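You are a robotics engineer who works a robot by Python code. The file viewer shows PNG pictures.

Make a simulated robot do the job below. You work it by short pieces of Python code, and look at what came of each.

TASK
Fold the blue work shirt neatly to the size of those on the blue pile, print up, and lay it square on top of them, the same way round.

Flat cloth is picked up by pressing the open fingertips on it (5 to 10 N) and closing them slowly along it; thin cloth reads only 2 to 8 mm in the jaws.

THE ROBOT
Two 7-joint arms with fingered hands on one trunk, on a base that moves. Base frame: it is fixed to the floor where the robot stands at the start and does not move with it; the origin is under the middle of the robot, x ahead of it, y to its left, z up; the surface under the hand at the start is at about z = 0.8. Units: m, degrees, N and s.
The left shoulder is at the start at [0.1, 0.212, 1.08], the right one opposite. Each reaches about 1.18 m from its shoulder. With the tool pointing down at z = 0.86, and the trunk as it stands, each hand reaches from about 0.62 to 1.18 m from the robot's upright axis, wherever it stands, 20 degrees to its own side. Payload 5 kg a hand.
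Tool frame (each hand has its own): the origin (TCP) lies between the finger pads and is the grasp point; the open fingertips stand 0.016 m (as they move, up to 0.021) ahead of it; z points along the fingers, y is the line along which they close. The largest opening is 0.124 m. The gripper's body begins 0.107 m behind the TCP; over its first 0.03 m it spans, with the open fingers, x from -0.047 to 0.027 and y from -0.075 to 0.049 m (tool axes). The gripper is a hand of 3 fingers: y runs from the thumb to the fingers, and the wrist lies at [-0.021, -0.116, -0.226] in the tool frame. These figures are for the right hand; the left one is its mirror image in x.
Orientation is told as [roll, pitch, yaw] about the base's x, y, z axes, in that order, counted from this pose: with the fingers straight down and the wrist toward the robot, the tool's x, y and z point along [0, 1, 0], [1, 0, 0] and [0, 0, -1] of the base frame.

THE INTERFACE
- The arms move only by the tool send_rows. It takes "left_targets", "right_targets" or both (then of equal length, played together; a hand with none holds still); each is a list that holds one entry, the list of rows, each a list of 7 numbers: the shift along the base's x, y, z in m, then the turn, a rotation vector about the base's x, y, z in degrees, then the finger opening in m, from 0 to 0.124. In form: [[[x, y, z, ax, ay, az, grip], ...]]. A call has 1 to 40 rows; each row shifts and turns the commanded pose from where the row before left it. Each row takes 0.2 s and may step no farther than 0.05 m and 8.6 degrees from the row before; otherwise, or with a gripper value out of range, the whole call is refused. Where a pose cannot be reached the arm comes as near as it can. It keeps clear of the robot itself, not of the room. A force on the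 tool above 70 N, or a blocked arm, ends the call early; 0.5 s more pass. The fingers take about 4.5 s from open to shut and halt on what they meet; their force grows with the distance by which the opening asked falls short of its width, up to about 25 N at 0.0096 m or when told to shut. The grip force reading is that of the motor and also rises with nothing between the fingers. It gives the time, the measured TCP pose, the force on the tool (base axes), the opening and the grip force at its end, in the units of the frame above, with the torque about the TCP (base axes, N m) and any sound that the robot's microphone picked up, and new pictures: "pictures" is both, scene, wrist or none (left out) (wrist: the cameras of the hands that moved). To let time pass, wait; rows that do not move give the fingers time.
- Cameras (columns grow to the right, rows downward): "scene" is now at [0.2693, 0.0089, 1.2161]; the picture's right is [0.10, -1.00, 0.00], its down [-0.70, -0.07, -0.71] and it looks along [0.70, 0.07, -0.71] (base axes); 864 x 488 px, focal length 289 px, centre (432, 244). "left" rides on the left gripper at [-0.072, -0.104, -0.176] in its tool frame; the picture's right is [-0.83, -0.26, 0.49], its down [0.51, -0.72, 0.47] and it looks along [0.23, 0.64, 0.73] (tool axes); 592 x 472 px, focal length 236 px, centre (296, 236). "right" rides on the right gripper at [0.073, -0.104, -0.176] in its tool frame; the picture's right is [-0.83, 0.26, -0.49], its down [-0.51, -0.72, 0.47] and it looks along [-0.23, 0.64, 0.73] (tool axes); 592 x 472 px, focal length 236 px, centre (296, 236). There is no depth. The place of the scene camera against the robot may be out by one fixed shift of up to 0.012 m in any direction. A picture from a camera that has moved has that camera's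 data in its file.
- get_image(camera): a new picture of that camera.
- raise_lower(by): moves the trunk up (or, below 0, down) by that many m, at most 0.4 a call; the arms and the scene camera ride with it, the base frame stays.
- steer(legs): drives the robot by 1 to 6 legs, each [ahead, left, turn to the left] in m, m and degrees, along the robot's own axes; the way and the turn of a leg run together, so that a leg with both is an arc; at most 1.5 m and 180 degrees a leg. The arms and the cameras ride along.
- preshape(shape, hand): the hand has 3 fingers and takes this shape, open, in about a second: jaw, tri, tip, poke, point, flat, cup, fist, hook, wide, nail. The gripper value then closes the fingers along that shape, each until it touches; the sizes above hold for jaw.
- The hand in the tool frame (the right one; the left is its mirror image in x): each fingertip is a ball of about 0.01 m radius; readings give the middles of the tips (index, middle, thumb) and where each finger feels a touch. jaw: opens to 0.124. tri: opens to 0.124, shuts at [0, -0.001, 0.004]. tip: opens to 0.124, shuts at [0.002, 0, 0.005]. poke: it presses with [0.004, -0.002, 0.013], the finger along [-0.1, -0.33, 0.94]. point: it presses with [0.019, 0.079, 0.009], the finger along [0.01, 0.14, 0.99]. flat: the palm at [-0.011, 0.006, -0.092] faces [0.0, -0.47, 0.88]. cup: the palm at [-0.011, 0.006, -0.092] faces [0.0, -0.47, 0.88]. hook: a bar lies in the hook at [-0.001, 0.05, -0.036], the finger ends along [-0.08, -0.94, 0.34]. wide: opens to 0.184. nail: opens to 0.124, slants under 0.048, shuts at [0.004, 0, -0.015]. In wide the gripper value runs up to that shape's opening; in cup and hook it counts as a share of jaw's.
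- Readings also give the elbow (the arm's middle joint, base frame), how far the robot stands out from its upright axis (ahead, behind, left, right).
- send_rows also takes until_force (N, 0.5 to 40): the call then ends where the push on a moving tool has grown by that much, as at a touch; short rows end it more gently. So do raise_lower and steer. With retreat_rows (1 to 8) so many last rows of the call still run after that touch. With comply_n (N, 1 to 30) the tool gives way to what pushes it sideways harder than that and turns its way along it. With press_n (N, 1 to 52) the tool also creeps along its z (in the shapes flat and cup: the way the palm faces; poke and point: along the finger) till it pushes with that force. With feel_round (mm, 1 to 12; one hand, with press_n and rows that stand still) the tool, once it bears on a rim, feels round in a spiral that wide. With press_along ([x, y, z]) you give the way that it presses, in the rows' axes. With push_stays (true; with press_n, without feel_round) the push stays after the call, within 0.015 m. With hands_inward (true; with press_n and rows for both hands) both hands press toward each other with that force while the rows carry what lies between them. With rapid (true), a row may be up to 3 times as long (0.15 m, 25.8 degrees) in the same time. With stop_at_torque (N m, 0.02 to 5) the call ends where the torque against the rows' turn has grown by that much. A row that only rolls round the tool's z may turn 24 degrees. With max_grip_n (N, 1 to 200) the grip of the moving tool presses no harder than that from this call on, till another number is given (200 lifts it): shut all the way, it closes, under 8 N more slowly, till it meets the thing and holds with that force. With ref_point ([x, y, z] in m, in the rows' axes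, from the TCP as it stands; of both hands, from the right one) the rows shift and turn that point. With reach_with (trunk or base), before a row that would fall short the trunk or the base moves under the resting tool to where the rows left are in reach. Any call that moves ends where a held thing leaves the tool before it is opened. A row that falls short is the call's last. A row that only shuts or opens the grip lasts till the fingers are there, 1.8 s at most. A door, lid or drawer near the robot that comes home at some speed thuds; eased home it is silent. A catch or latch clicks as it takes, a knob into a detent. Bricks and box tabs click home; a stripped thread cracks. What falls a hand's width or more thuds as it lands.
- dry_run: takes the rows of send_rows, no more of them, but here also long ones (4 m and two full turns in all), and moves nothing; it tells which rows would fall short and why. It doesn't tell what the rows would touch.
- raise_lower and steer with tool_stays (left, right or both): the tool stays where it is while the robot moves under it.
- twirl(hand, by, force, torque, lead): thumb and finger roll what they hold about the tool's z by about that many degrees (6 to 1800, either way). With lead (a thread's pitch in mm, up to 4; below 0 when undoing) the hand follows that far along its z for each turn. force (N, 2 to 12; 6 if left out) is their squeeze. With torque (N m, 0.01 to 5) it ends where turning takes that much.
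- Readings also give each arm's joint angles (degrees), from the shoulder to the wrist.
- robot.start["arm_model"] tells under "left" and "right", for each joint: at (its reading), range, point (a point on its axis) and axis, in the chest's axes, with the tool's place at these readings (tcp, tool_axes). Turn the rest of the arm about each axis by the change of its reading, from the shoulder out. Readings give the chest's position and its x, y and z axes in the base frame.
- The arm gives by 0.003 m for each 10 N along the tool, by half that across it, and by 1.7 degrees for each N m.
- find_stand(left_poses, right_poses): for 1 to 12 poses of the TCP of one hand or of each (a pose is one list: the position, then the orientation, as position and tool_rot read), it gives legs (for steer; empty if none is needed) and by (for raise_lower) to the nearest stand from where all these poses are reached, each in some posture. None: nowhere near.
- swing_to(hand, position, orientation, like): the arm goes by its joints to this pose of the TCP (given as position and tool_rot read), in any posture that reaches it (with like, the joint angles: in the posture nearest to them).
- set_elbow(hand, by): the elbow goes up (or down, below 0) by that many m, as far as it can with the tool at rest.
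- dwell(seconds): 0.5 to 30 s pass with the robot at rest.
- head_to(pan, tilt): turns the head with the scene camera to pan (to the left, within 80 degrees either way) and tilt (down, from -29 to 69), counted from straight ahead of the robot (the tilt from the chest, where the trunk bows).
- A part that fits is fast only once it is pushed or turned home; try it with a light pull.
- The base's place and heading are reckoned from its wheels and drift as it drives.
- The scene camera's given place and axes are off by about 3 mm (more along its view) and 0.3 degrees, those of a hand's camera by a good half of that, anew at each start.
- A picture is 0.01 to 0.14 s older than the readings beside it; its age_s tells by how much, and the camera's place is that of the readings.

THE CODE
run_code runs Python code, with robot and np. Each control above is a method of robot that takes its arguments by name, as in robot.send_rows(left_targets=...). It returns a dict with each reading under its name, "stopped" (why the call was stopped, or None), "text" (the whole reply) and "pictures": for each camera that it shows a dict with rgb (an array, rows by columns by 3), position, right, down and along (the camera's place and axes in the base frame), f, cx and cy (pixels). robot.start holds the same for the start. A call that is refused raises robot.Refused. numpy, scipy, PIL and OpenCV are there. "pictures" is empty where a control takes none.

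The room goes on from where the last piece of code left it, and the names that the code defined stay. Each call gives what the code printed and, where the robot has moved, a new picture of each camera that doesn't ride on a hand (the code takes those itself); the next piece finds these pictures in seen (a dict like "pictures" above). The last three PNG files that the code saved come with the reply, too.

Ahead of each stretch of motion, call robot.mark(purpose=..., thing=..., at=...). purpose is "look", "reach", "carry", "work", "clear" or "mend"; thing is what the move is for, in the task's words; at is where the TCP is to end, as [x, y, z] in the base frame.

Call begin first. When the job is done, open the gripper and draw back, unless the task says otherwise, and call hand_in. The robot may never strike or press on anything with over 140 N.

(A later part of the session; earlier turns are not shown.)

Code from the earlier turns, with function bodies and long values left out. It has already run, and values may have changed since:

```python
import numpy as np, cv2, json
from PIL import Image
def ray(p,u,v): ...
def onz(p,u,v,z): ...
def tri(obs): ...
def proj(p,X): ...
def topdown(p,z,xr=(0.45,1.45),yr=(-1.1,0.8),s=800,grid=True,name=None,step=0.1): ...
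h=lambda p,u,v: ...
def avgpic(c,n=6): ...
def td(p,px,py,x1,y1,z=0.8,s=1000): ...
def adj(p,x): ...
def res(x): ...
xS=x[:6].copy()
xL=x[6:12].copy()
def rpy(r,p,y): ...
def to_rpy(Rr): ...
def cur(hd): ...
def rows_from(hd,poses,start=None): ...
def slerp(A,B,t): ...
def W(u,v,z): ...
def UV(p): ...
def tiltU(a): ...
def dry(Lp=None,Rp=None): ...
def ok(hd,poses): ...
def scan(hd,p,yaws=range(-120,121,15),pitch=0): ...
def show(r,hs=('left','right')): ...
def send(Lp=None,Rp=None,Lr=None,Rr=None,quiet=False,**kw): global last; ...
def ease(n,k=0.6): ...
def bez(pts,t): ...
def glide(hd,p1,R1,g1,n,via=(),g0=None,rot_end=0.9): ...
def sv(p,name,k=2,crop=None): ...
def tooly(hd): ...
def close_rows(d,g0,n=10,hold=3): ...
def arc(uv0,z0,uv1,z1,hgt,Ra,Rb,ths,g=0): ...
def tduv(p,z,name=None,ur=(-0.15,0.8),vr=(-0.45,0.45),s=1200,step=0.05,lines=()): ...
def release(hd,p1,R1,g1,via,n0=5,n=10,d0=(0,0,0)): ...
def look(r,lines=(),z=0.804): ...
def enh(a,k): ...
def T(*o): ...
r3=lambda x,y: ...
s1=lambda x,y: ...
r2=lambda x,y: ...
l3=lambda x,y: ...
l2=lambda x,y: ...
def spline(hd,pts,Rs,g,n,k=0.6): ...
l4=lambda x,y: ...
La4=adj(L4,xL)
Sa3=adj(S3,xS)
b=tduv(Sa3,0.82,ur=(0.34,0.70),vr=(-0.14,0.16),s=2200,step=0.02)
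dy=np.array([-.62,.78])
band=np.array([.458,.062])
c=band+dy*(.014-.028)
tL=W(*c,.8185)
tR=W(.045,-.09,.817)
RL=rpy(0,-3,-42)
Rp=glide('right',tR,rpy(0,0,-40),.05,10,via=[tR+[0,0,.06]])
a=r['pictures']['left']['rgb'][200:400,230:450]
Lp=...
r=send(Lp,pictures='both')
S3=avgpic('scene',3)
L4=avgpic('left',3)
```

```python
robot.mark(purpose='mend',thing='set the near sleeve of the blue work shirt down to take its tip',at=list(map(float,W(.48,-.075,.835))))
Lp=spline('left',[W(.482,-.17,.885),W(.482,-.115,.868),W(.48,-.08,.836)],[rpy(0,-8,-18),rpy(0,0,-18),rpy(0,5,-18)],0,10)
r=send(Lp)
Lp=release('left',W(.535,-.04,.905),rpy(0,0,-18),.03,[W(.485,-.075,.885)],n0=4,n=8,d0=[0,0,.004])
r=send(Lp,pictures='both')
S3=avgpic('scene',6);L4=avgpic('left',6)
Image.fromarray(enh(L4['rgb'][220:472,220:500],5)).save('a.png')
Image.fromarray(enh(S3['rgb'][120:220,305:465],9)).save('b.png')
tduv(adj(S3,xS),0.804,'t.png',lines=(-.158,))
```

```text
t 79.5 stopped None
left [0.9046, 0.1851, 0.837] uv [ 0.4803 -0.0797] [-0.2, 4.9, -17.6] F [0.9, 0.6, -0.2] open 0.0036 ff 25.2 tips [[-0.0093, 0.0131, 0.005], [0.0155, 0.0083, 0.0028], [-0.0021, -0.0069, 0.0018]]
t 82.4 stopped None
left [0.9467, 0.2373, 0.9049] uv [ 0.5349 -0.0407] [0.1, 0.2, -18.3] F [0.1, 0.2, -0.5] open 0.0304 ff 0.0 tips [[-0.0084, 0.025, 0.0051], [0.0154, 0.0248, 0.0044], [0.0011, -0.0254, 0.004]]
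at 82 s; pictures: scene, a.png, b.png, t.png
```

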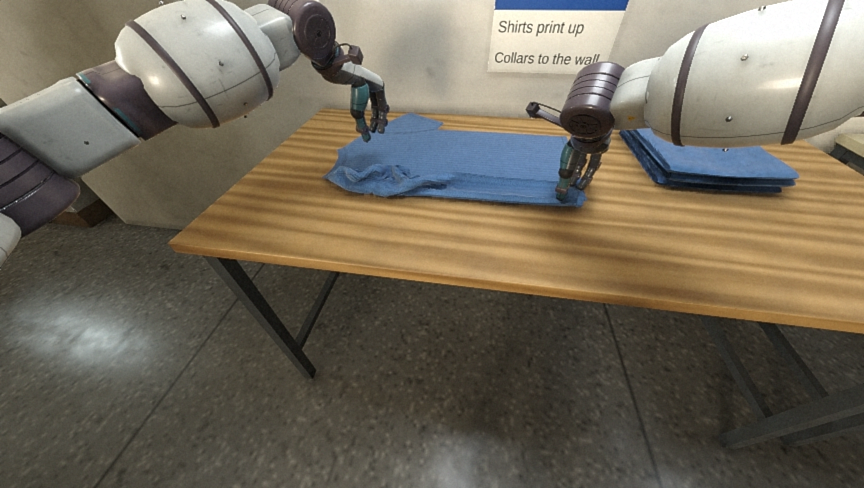

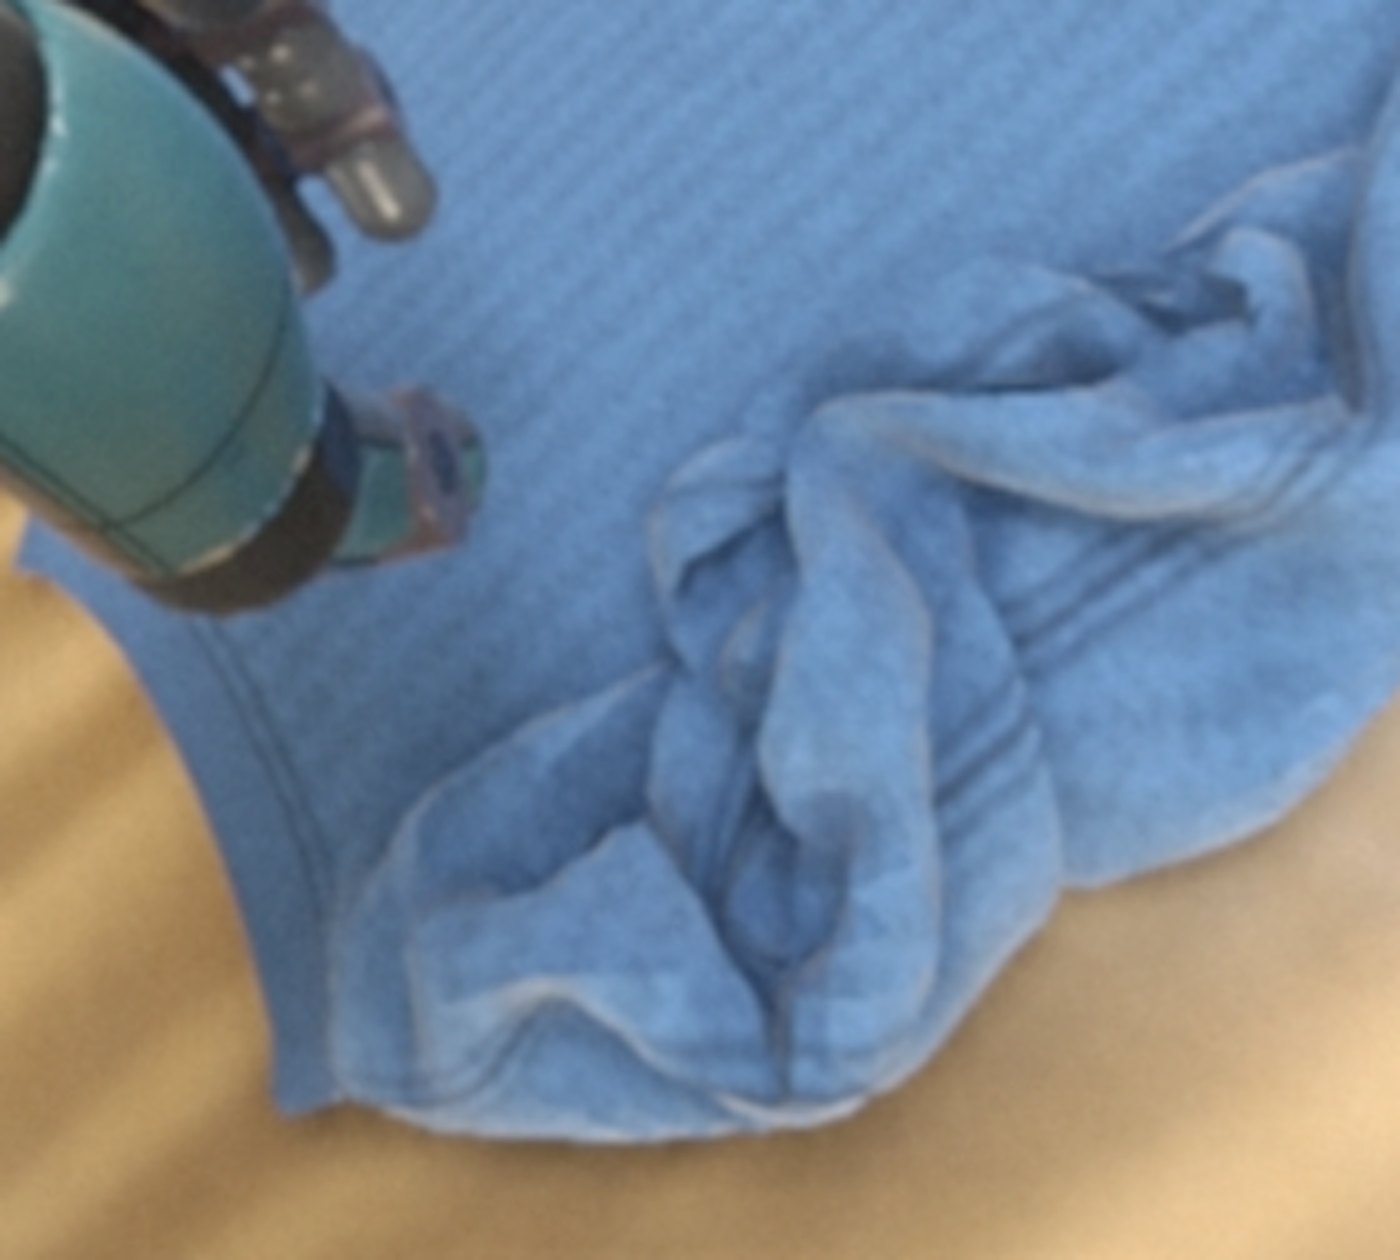

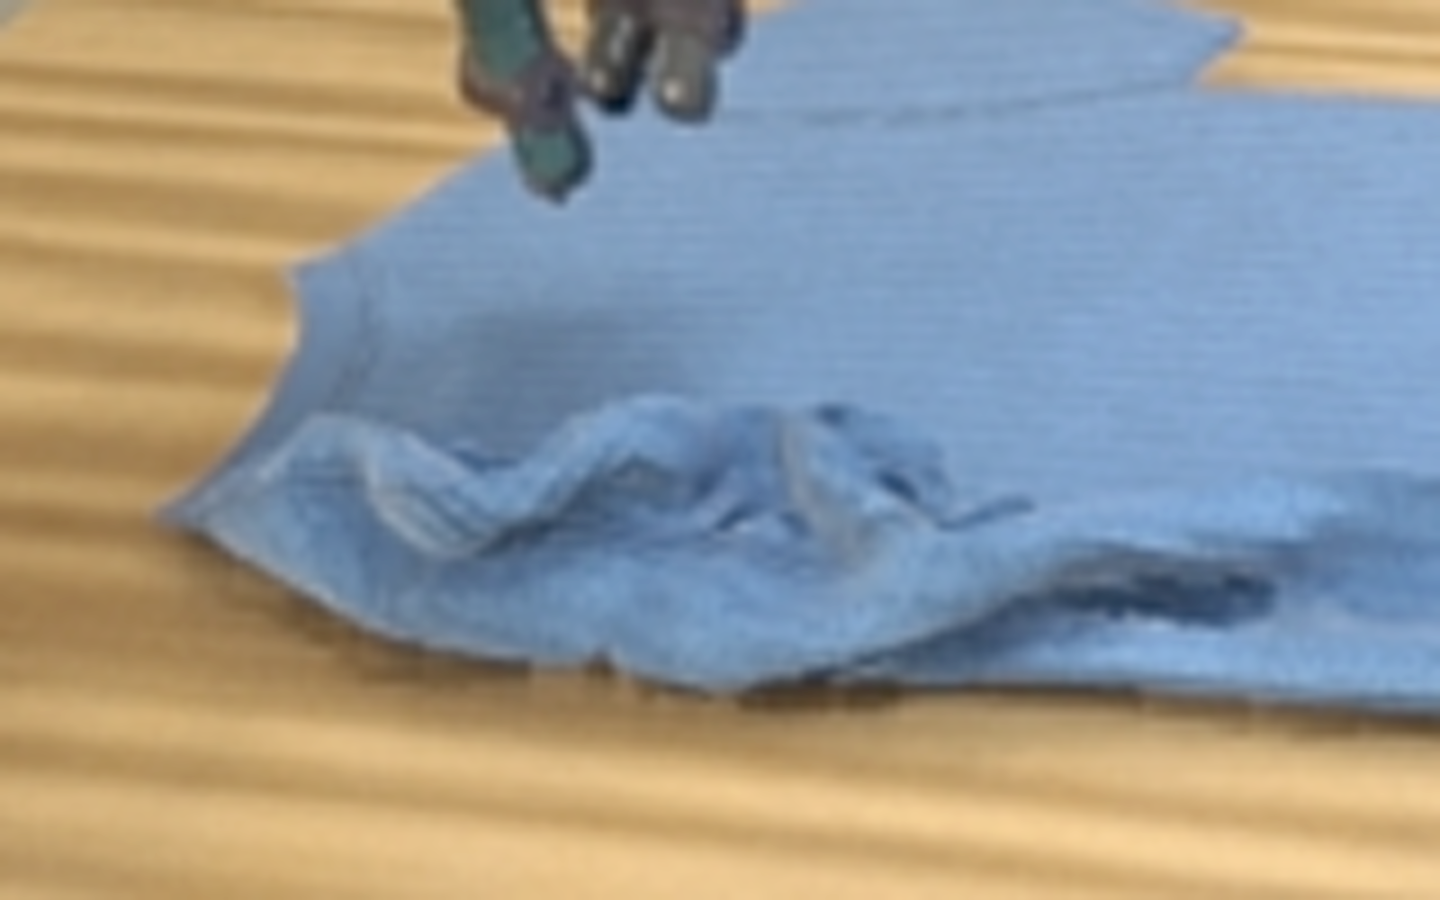

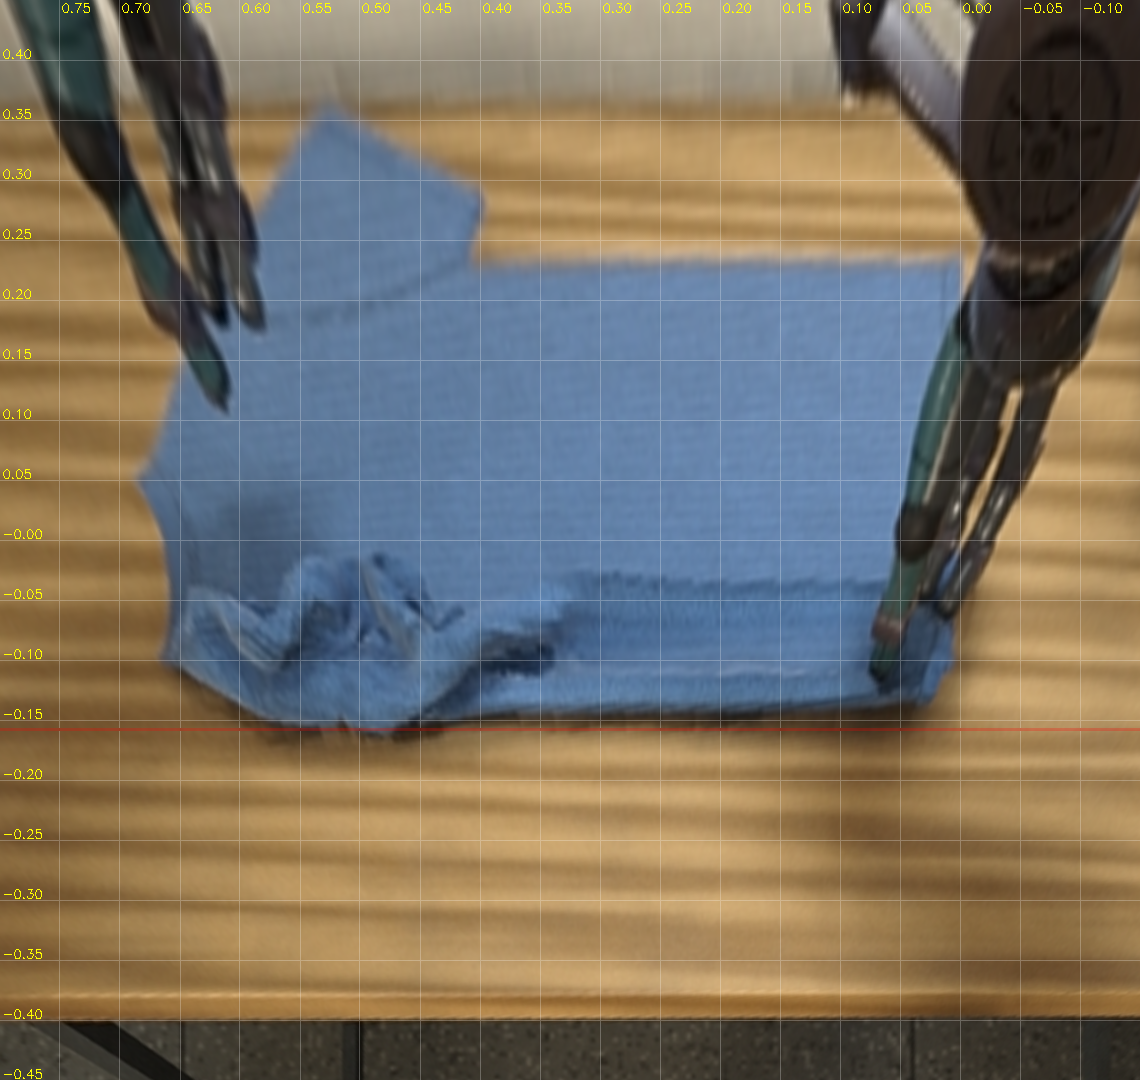

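```python
L5=avgpic('left',12); La5=adj(L5,xL); Sa3=adj(S3,xS)
def clahe(a):
    g=cv2.cvtColor(a,cv2.COLOR_RGB2GRAY).astype(float)
    lo,hi=np.percentile(g,[0.5,97]); g=np.clip((g-lo)/(hi-lo),0,1)
    g=g+1.0*(g-cv2.GaussianBlur(g,(0,0),8))
    return (np.clip(g,0,1)*255).astype(np.uint8)
Image.fromarray(clahe(cv2.resize(L5['rgb'][240:400,330:500],None,fx=8,fy=8,interpolation=cv2.INTER_CUBIC))).save('a.png')
a=tduv(La5,0.82,ur=(0.36,0.70),vr=(-0.2,0.04),s=2300,step=0.02)
b=tduv(Sa3,0.82,ur=(0.36,0.70),vr=(-0.2,0.04),s=2300,step=0.02)
Image.fromarray(enh(np.hstack([a,b]),1)).save('b.png')
```

```text
at 82 s; pictures: a.png, b.png
```

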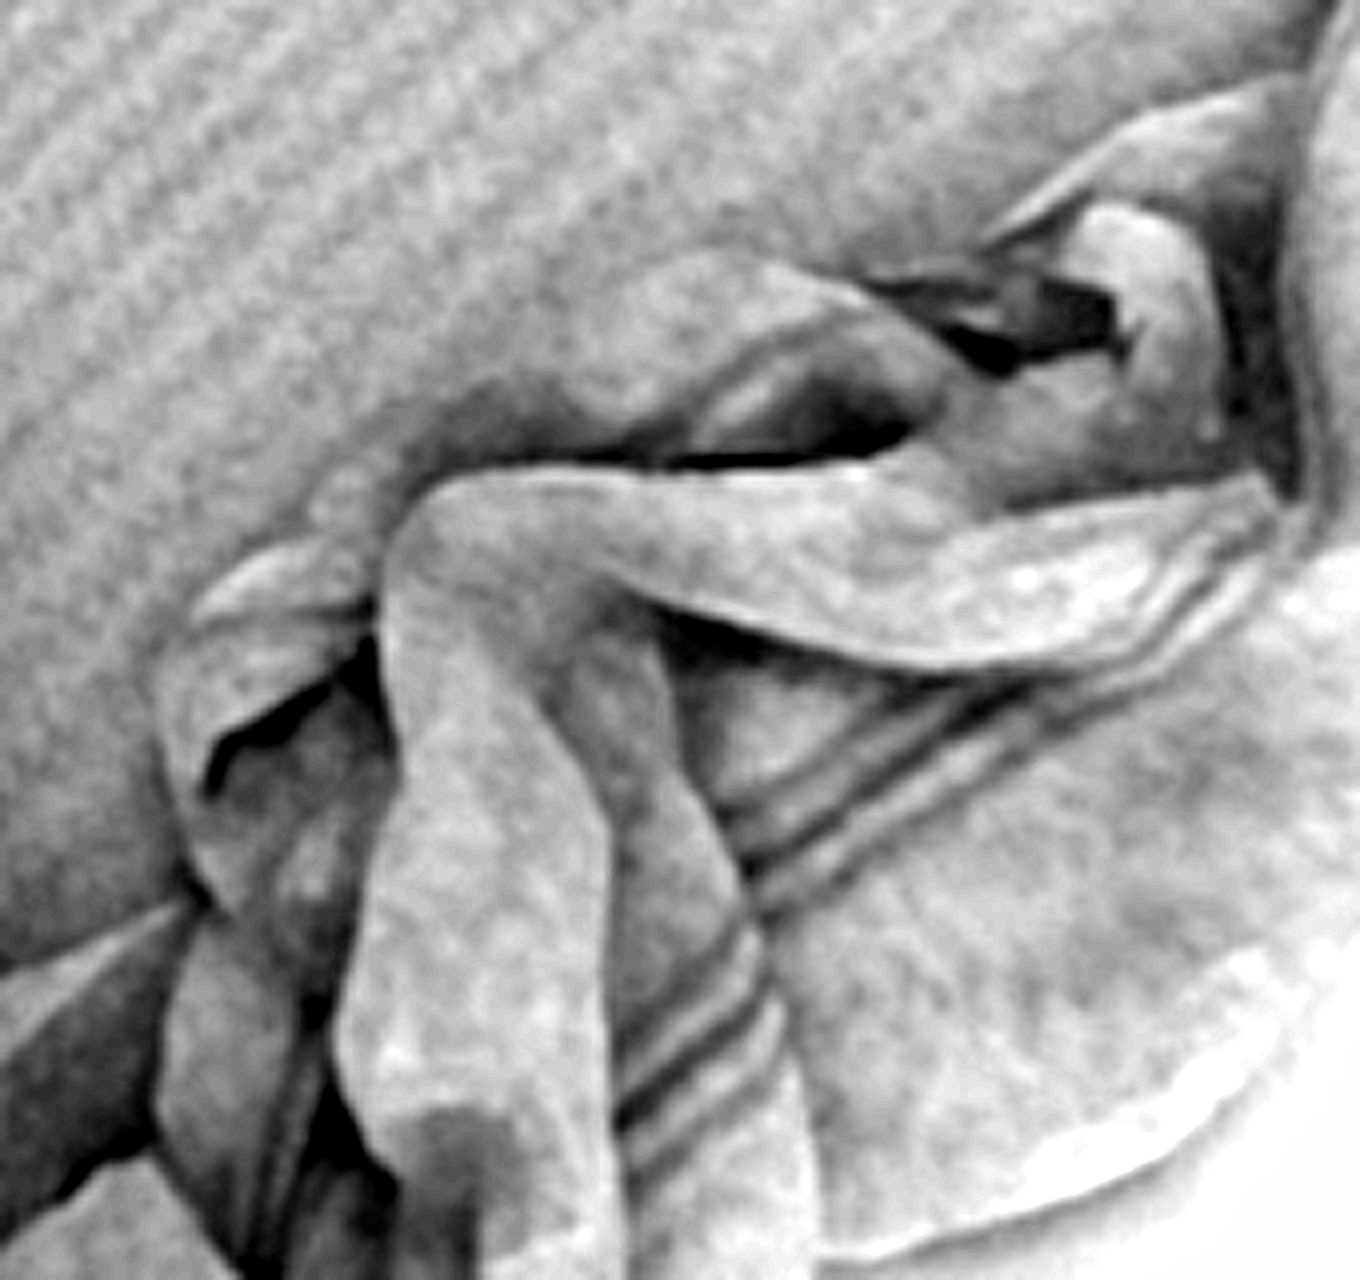

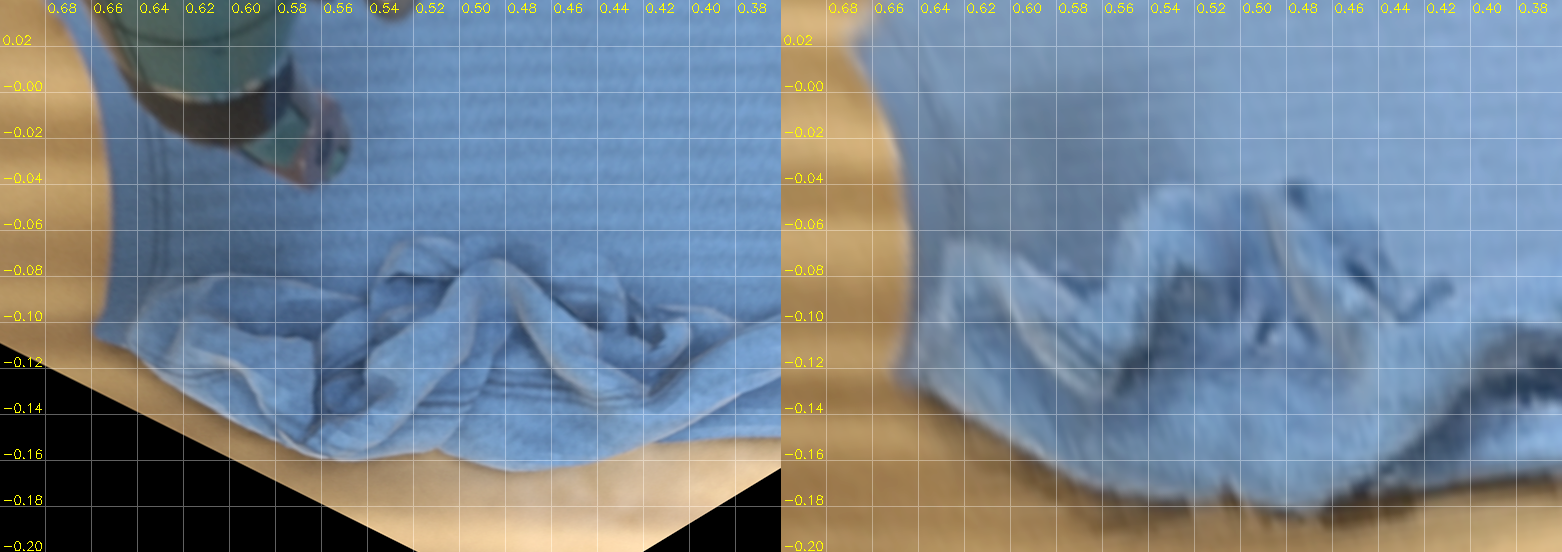

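```python
tL=W(.522,-.073,.818); RL=rpy(0,-2,-5)
robot.mark(purpose='mend',thing='take the cuff of the near sleeve of the blue work shirt',at=list(map(float,tL)))
Lp=glide('left',tL,RL,.03,9,via=[tL+[0,0,.06]],rot_end=.7)
r=send(Lp,pictures='both')
a=r['pictures']['left']['rgb'][200:400,230:450]
r=send(Lr=close_rows(tooly('left')*.002,.03,n=6,hold=4),pictures='both')
b=r['pictures']['left']['rgb'][200:400,230:450]
Image.fromarray(enh(np.hstack([a,b]),4)).save('a.png')
Lp=spline('left',[W(.521,-.075,.86),W(.518,-.10,.915)],[RL,rpy(0,-6,-5)],0,8)
r=send(Lp,pictures='both')
Image.fromarray(enh(r['pictures']['left']['rgb'][180:472,200:540],4)).save('c.png')
Image.fromarray(enh(r['pictures']['scene']['rgb'][110:220,295:465],9)).save('b.png')
```

```text
t 84.7 stopped None
left [0.9134, 0.2258, 0.8195] uv [ 0.5215 -0.0733] [0.0, -2.0, -4.9] F [-0.4, 0.3, 3.2] open 0.0307 ff 0.1 tips [[-0.0084, 0.025, 0.0051], [0.0154, 0.0248, 0.0044], [0.0007, -0.0249, 0.0033]]
t 88.2 stopped None
left [0.9151, 0.226, 0.8181] uv [ 0.5218 -0.0716] [0.0, -2.0, -4.9] F [-0.4, 0.0, 0.3] open 0.0036 ff 25.2 tips [[-0.0111, 0.0088, 0.0049], [0.0154, 0.0068, 0.003], [-0.0002, -0.007, 0.0011]]
t 90.6 stopped None
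left [0.8864, 0.2245, 0.9148] uv [ 0.5186 -0.1001] [0.0, -6.1, -4.8] F [-0.6, 0.3, -0.6] open 0.0017 ff 24.6 tips [[-0.0089, 0.0092, 0.0042], [0.0148, 0.0061, 0.0025], [0.0008, -0.0073, 0.0019]]
at 91 s; pictures: scene, a.png, c.png, b.png
```

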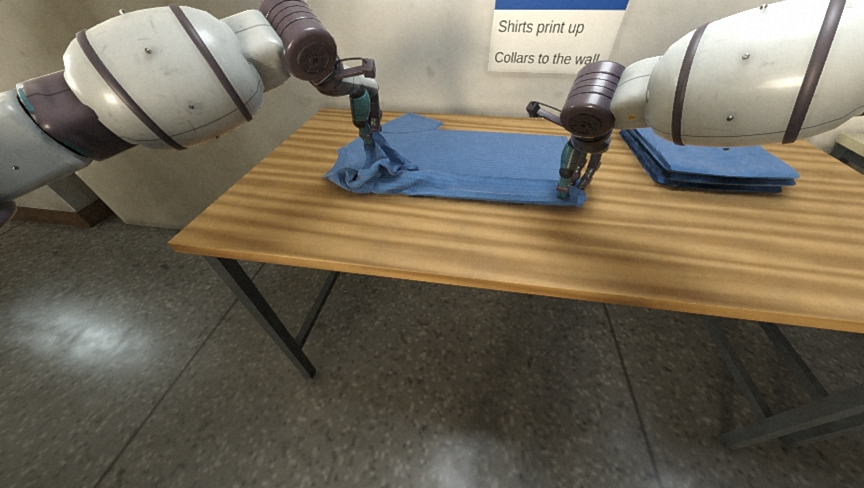

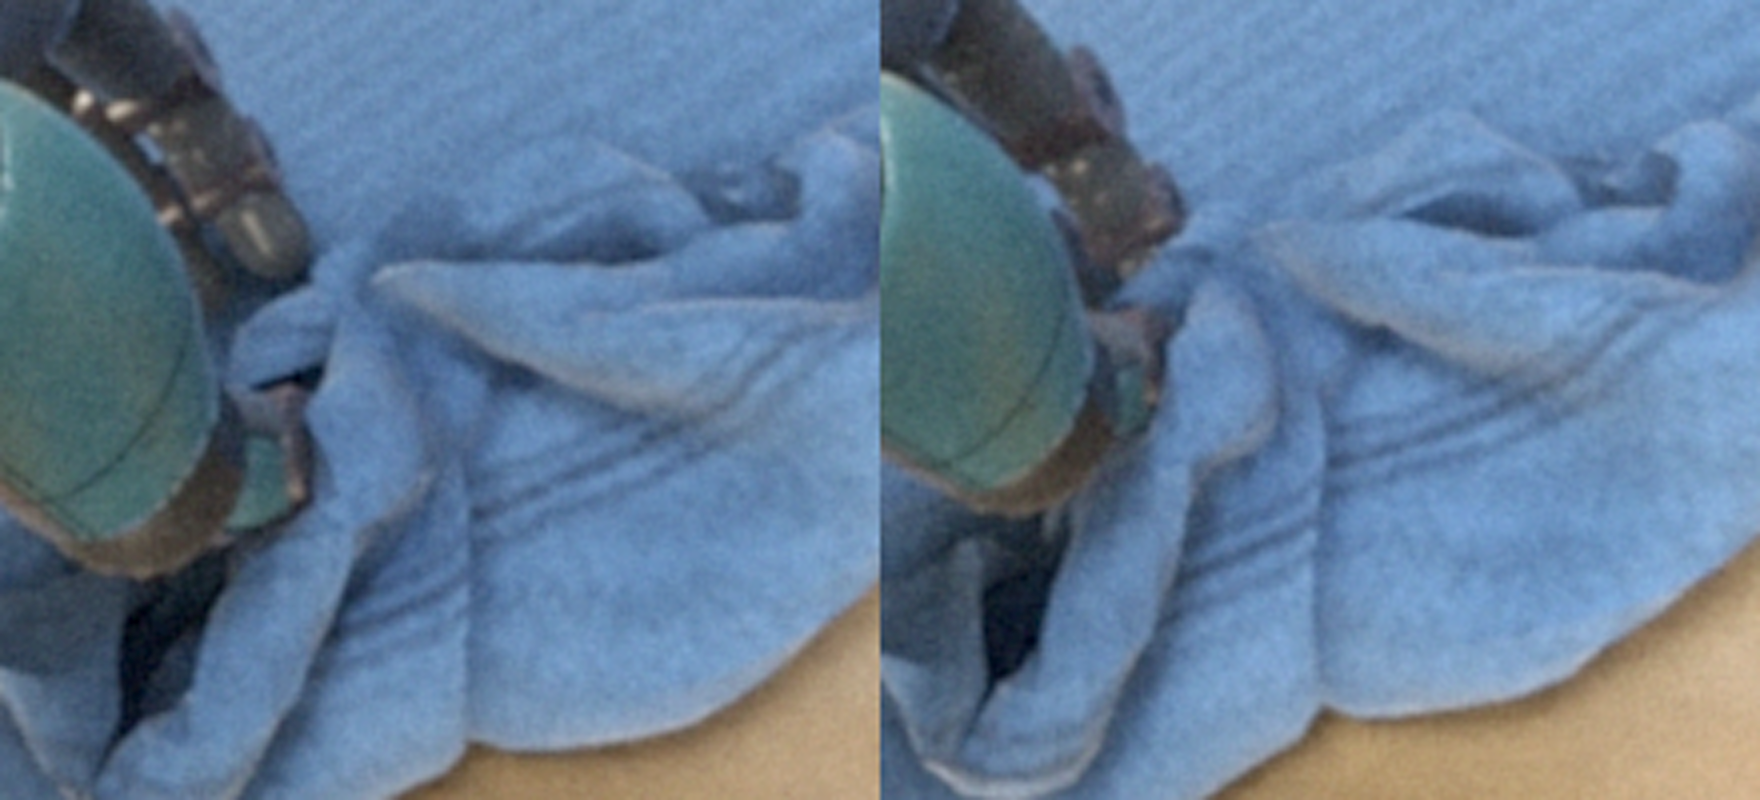

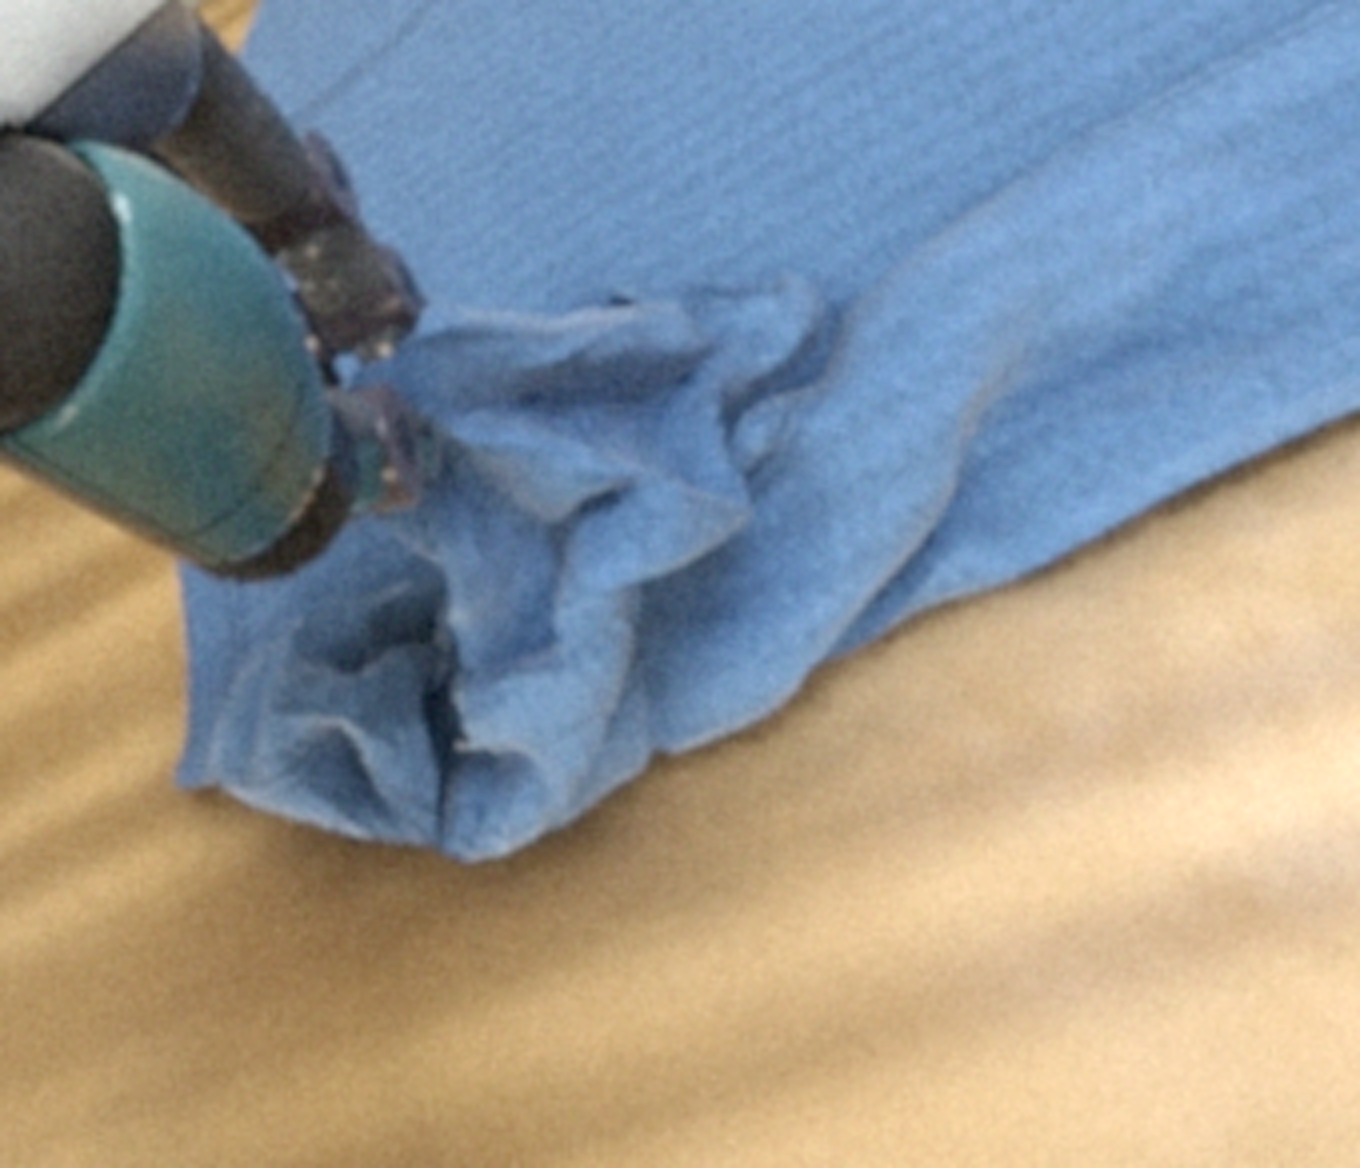

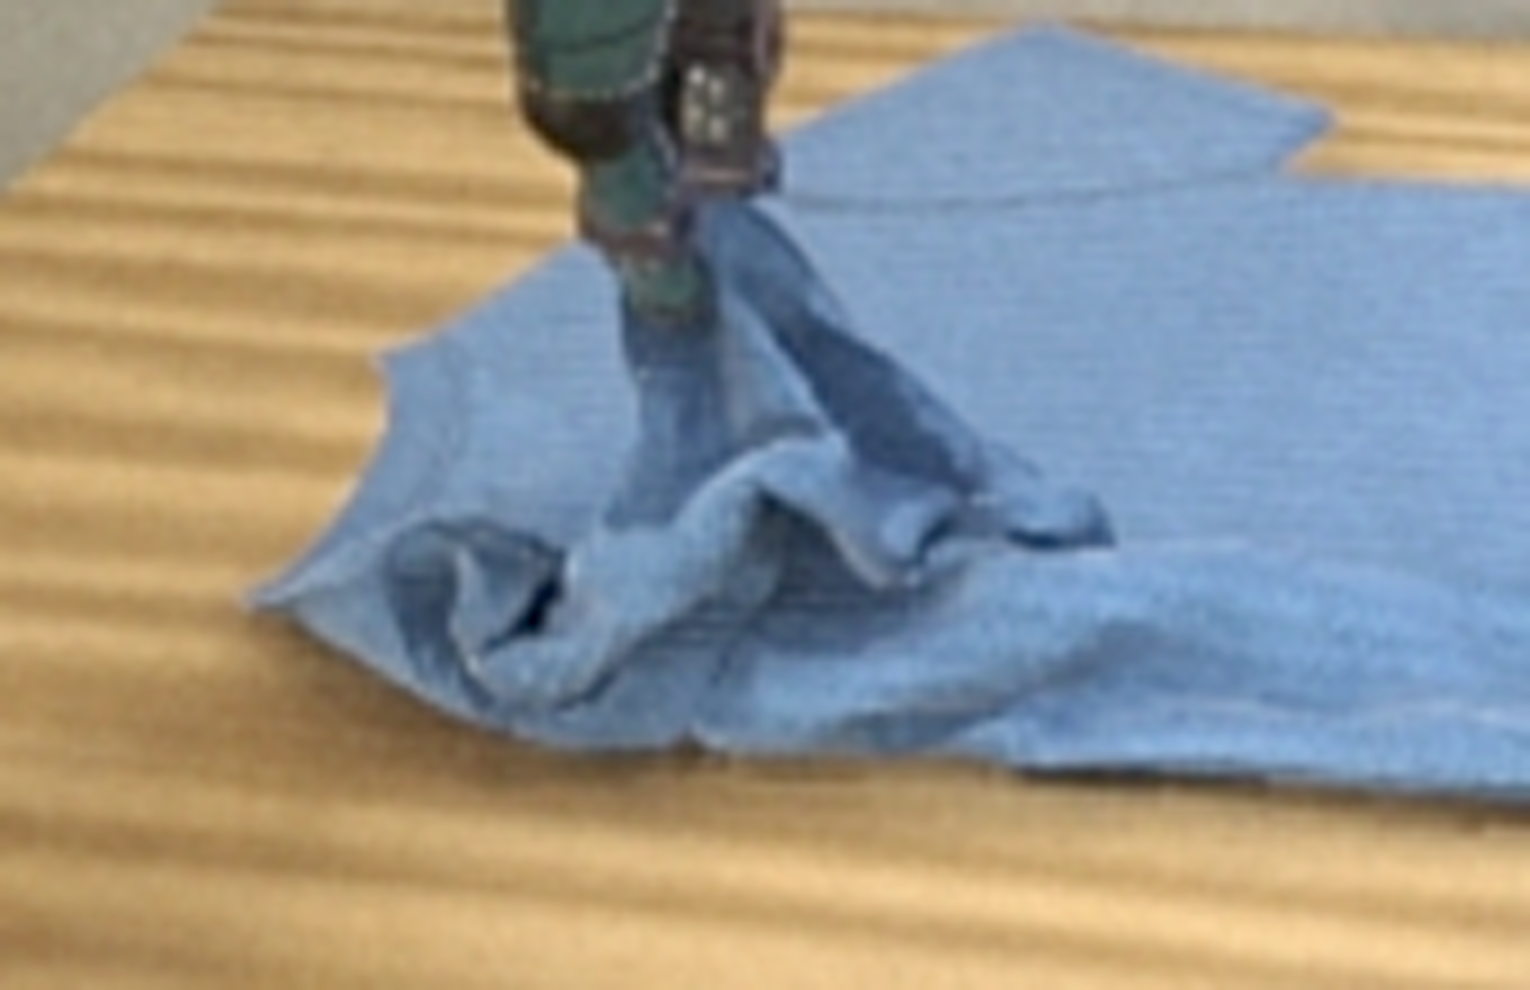

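```python
robot.mark(purpose='mend',thing='straighten the near sleeve and shoulder of the blue work shirt',at=list(map(float,W(.505,-.255,.975))))
Lp=spline('left',[W(.513,-.15,.985),W(.505,-.255,.975)],[rpy(0,-10,-5),rpy(0,-20,-5)],0,11)
r=send(Lp,pictures='both')
Image.fromarray(enh(r['pictures']['left']['rgb'][100:472,150:592],3)).save('c.png')
Image.fromarray(enh(r['pictures']['scene']['rgb'][90:250,260:605],4.5)).save('b.png')
tduv(adj(r['pictures']['scene'],xS),0.804,'t.png',lines=(-.158,))
```

```text
t 93.4 stopped None
left [0.7311, 0.2197, 0.9746] uv [ 0.5047 -0.2549] [-0.2, -20.2, -5.2] F [-1.9, -0.3, -0.7] open 0.0017 ff 25.2 tips [[-0.0089, 0.0092, 0.0042], [0.0148, 0.0061, 0.0025], [0.0008, -0.0073, 0.0019]]
at 94 s; pictures: scene, c.png, b.png, t.png
```

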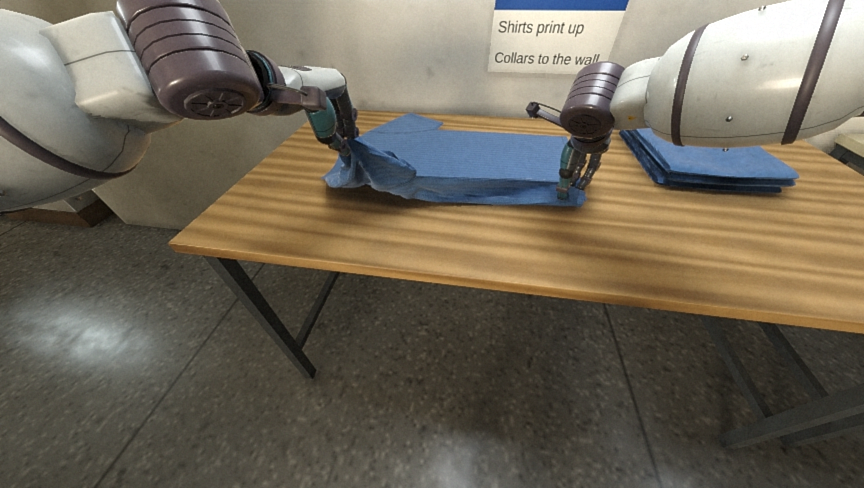

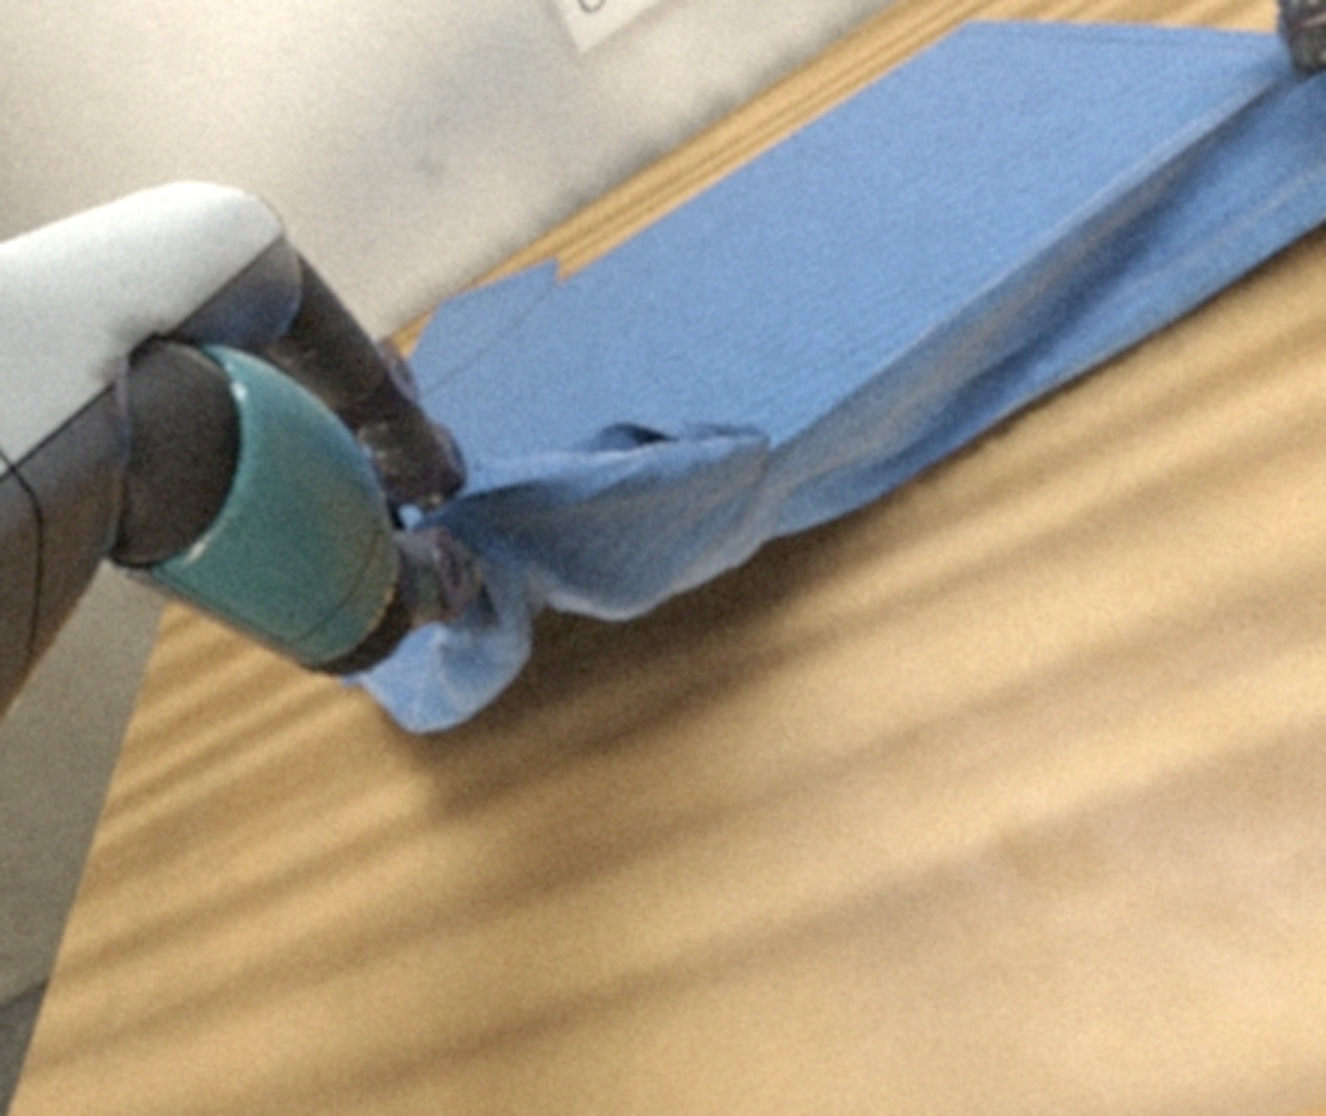

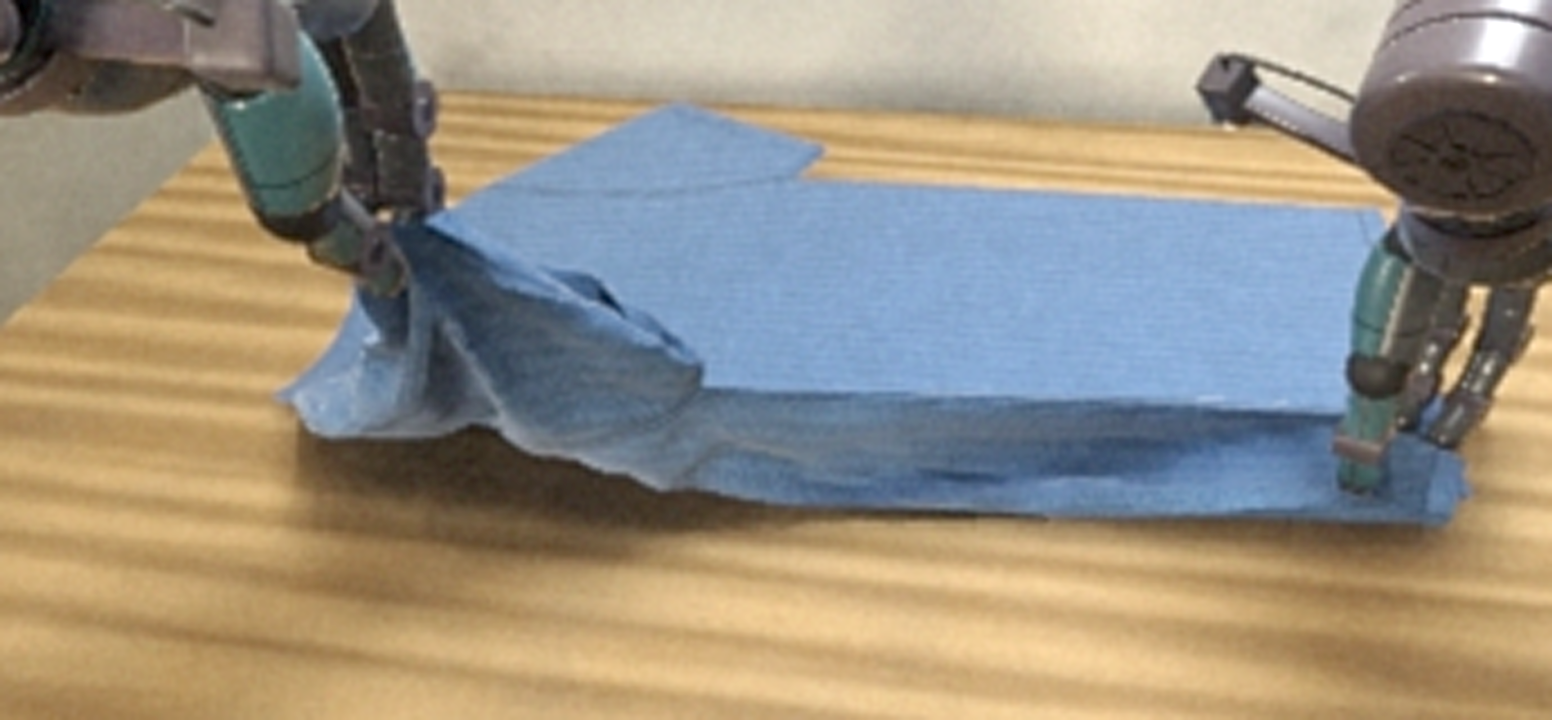

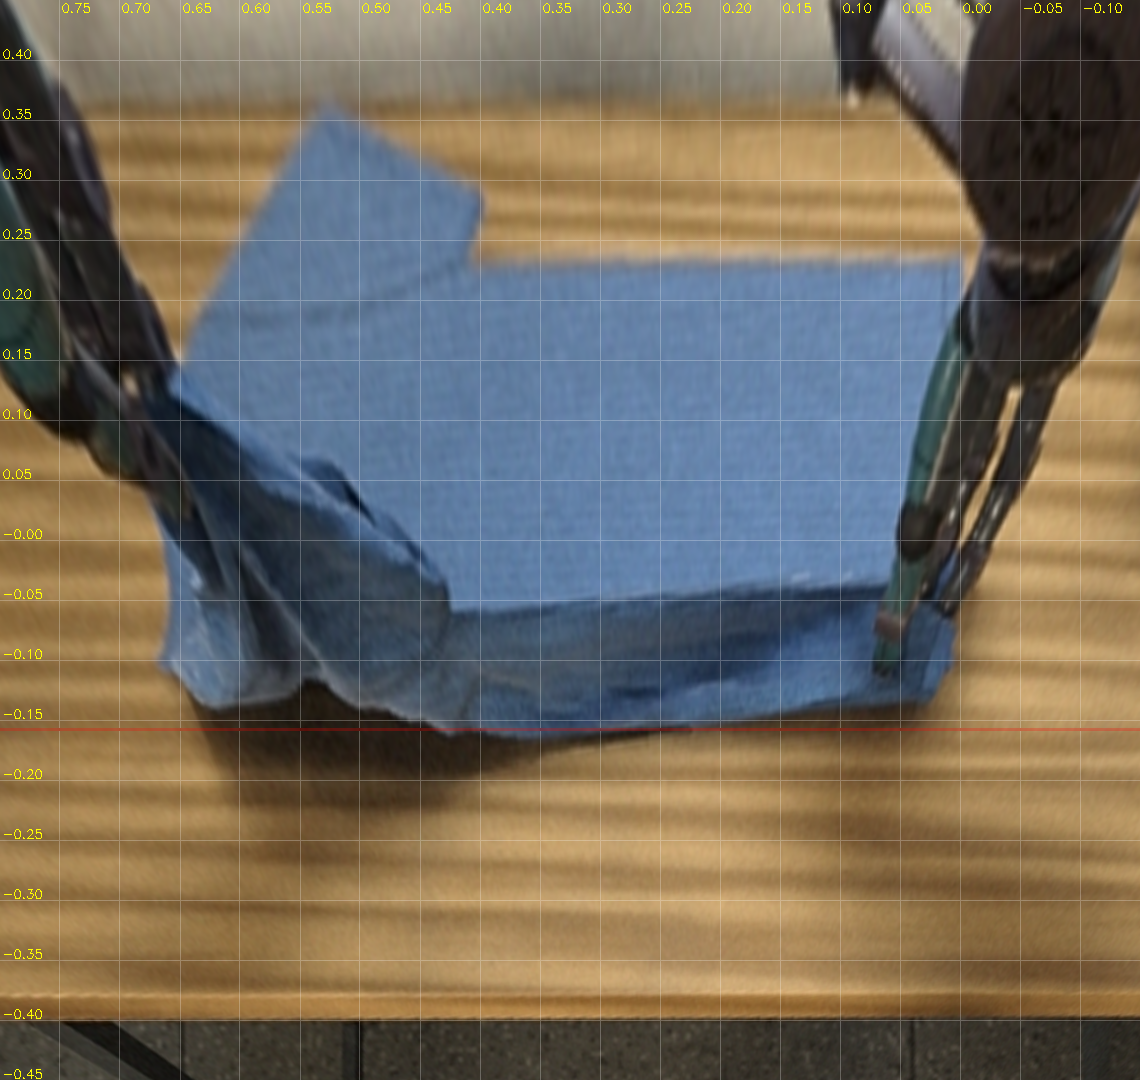

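```python
Lp=spline('left',[W(.505,-.305,.935),W(.505,-.315,.895)],[rpy(0,-24,-5),rpy(0,-24,-5)],0,7)
print(dry(Lp))
r=send(Lp,pictures='both')
Image.fromarray(enh(r['pictures']['left']['rgb'][100:472,150:592],3)).save('c.png')
Image.fromarray(enh(r['pictures']['scene']['rgb'][90:270,260:605],4.5)).save('b.png')
tduv(adj(r['pictures']['scene'],xS),0.804,'t.png',lines=(-.158,))
```

```text
every row is in reach
left fingertips at the last pose, as now bent (base frame): [[0.682, 0.214, 0.894], [0.68, 0.238, 0.895], [0.666, 0.225, 0.89]]
t 95.7 stopped None
left [0.6712, 0.2238, 0.8942] uv [ 0.5053 -0.3149] [0.1, -23.8, -4.9] F [-1.6, -0.6, -0.2] open 0.0017 ff 25.3 tips [[-0.0089, 0.0092, 0.0042], [0.0148, 0.0061, 0.0025], [0.0008, -0.0073, 0.0019]]
at 96 s; pictures: scene, c.png, b.png, t.png
```

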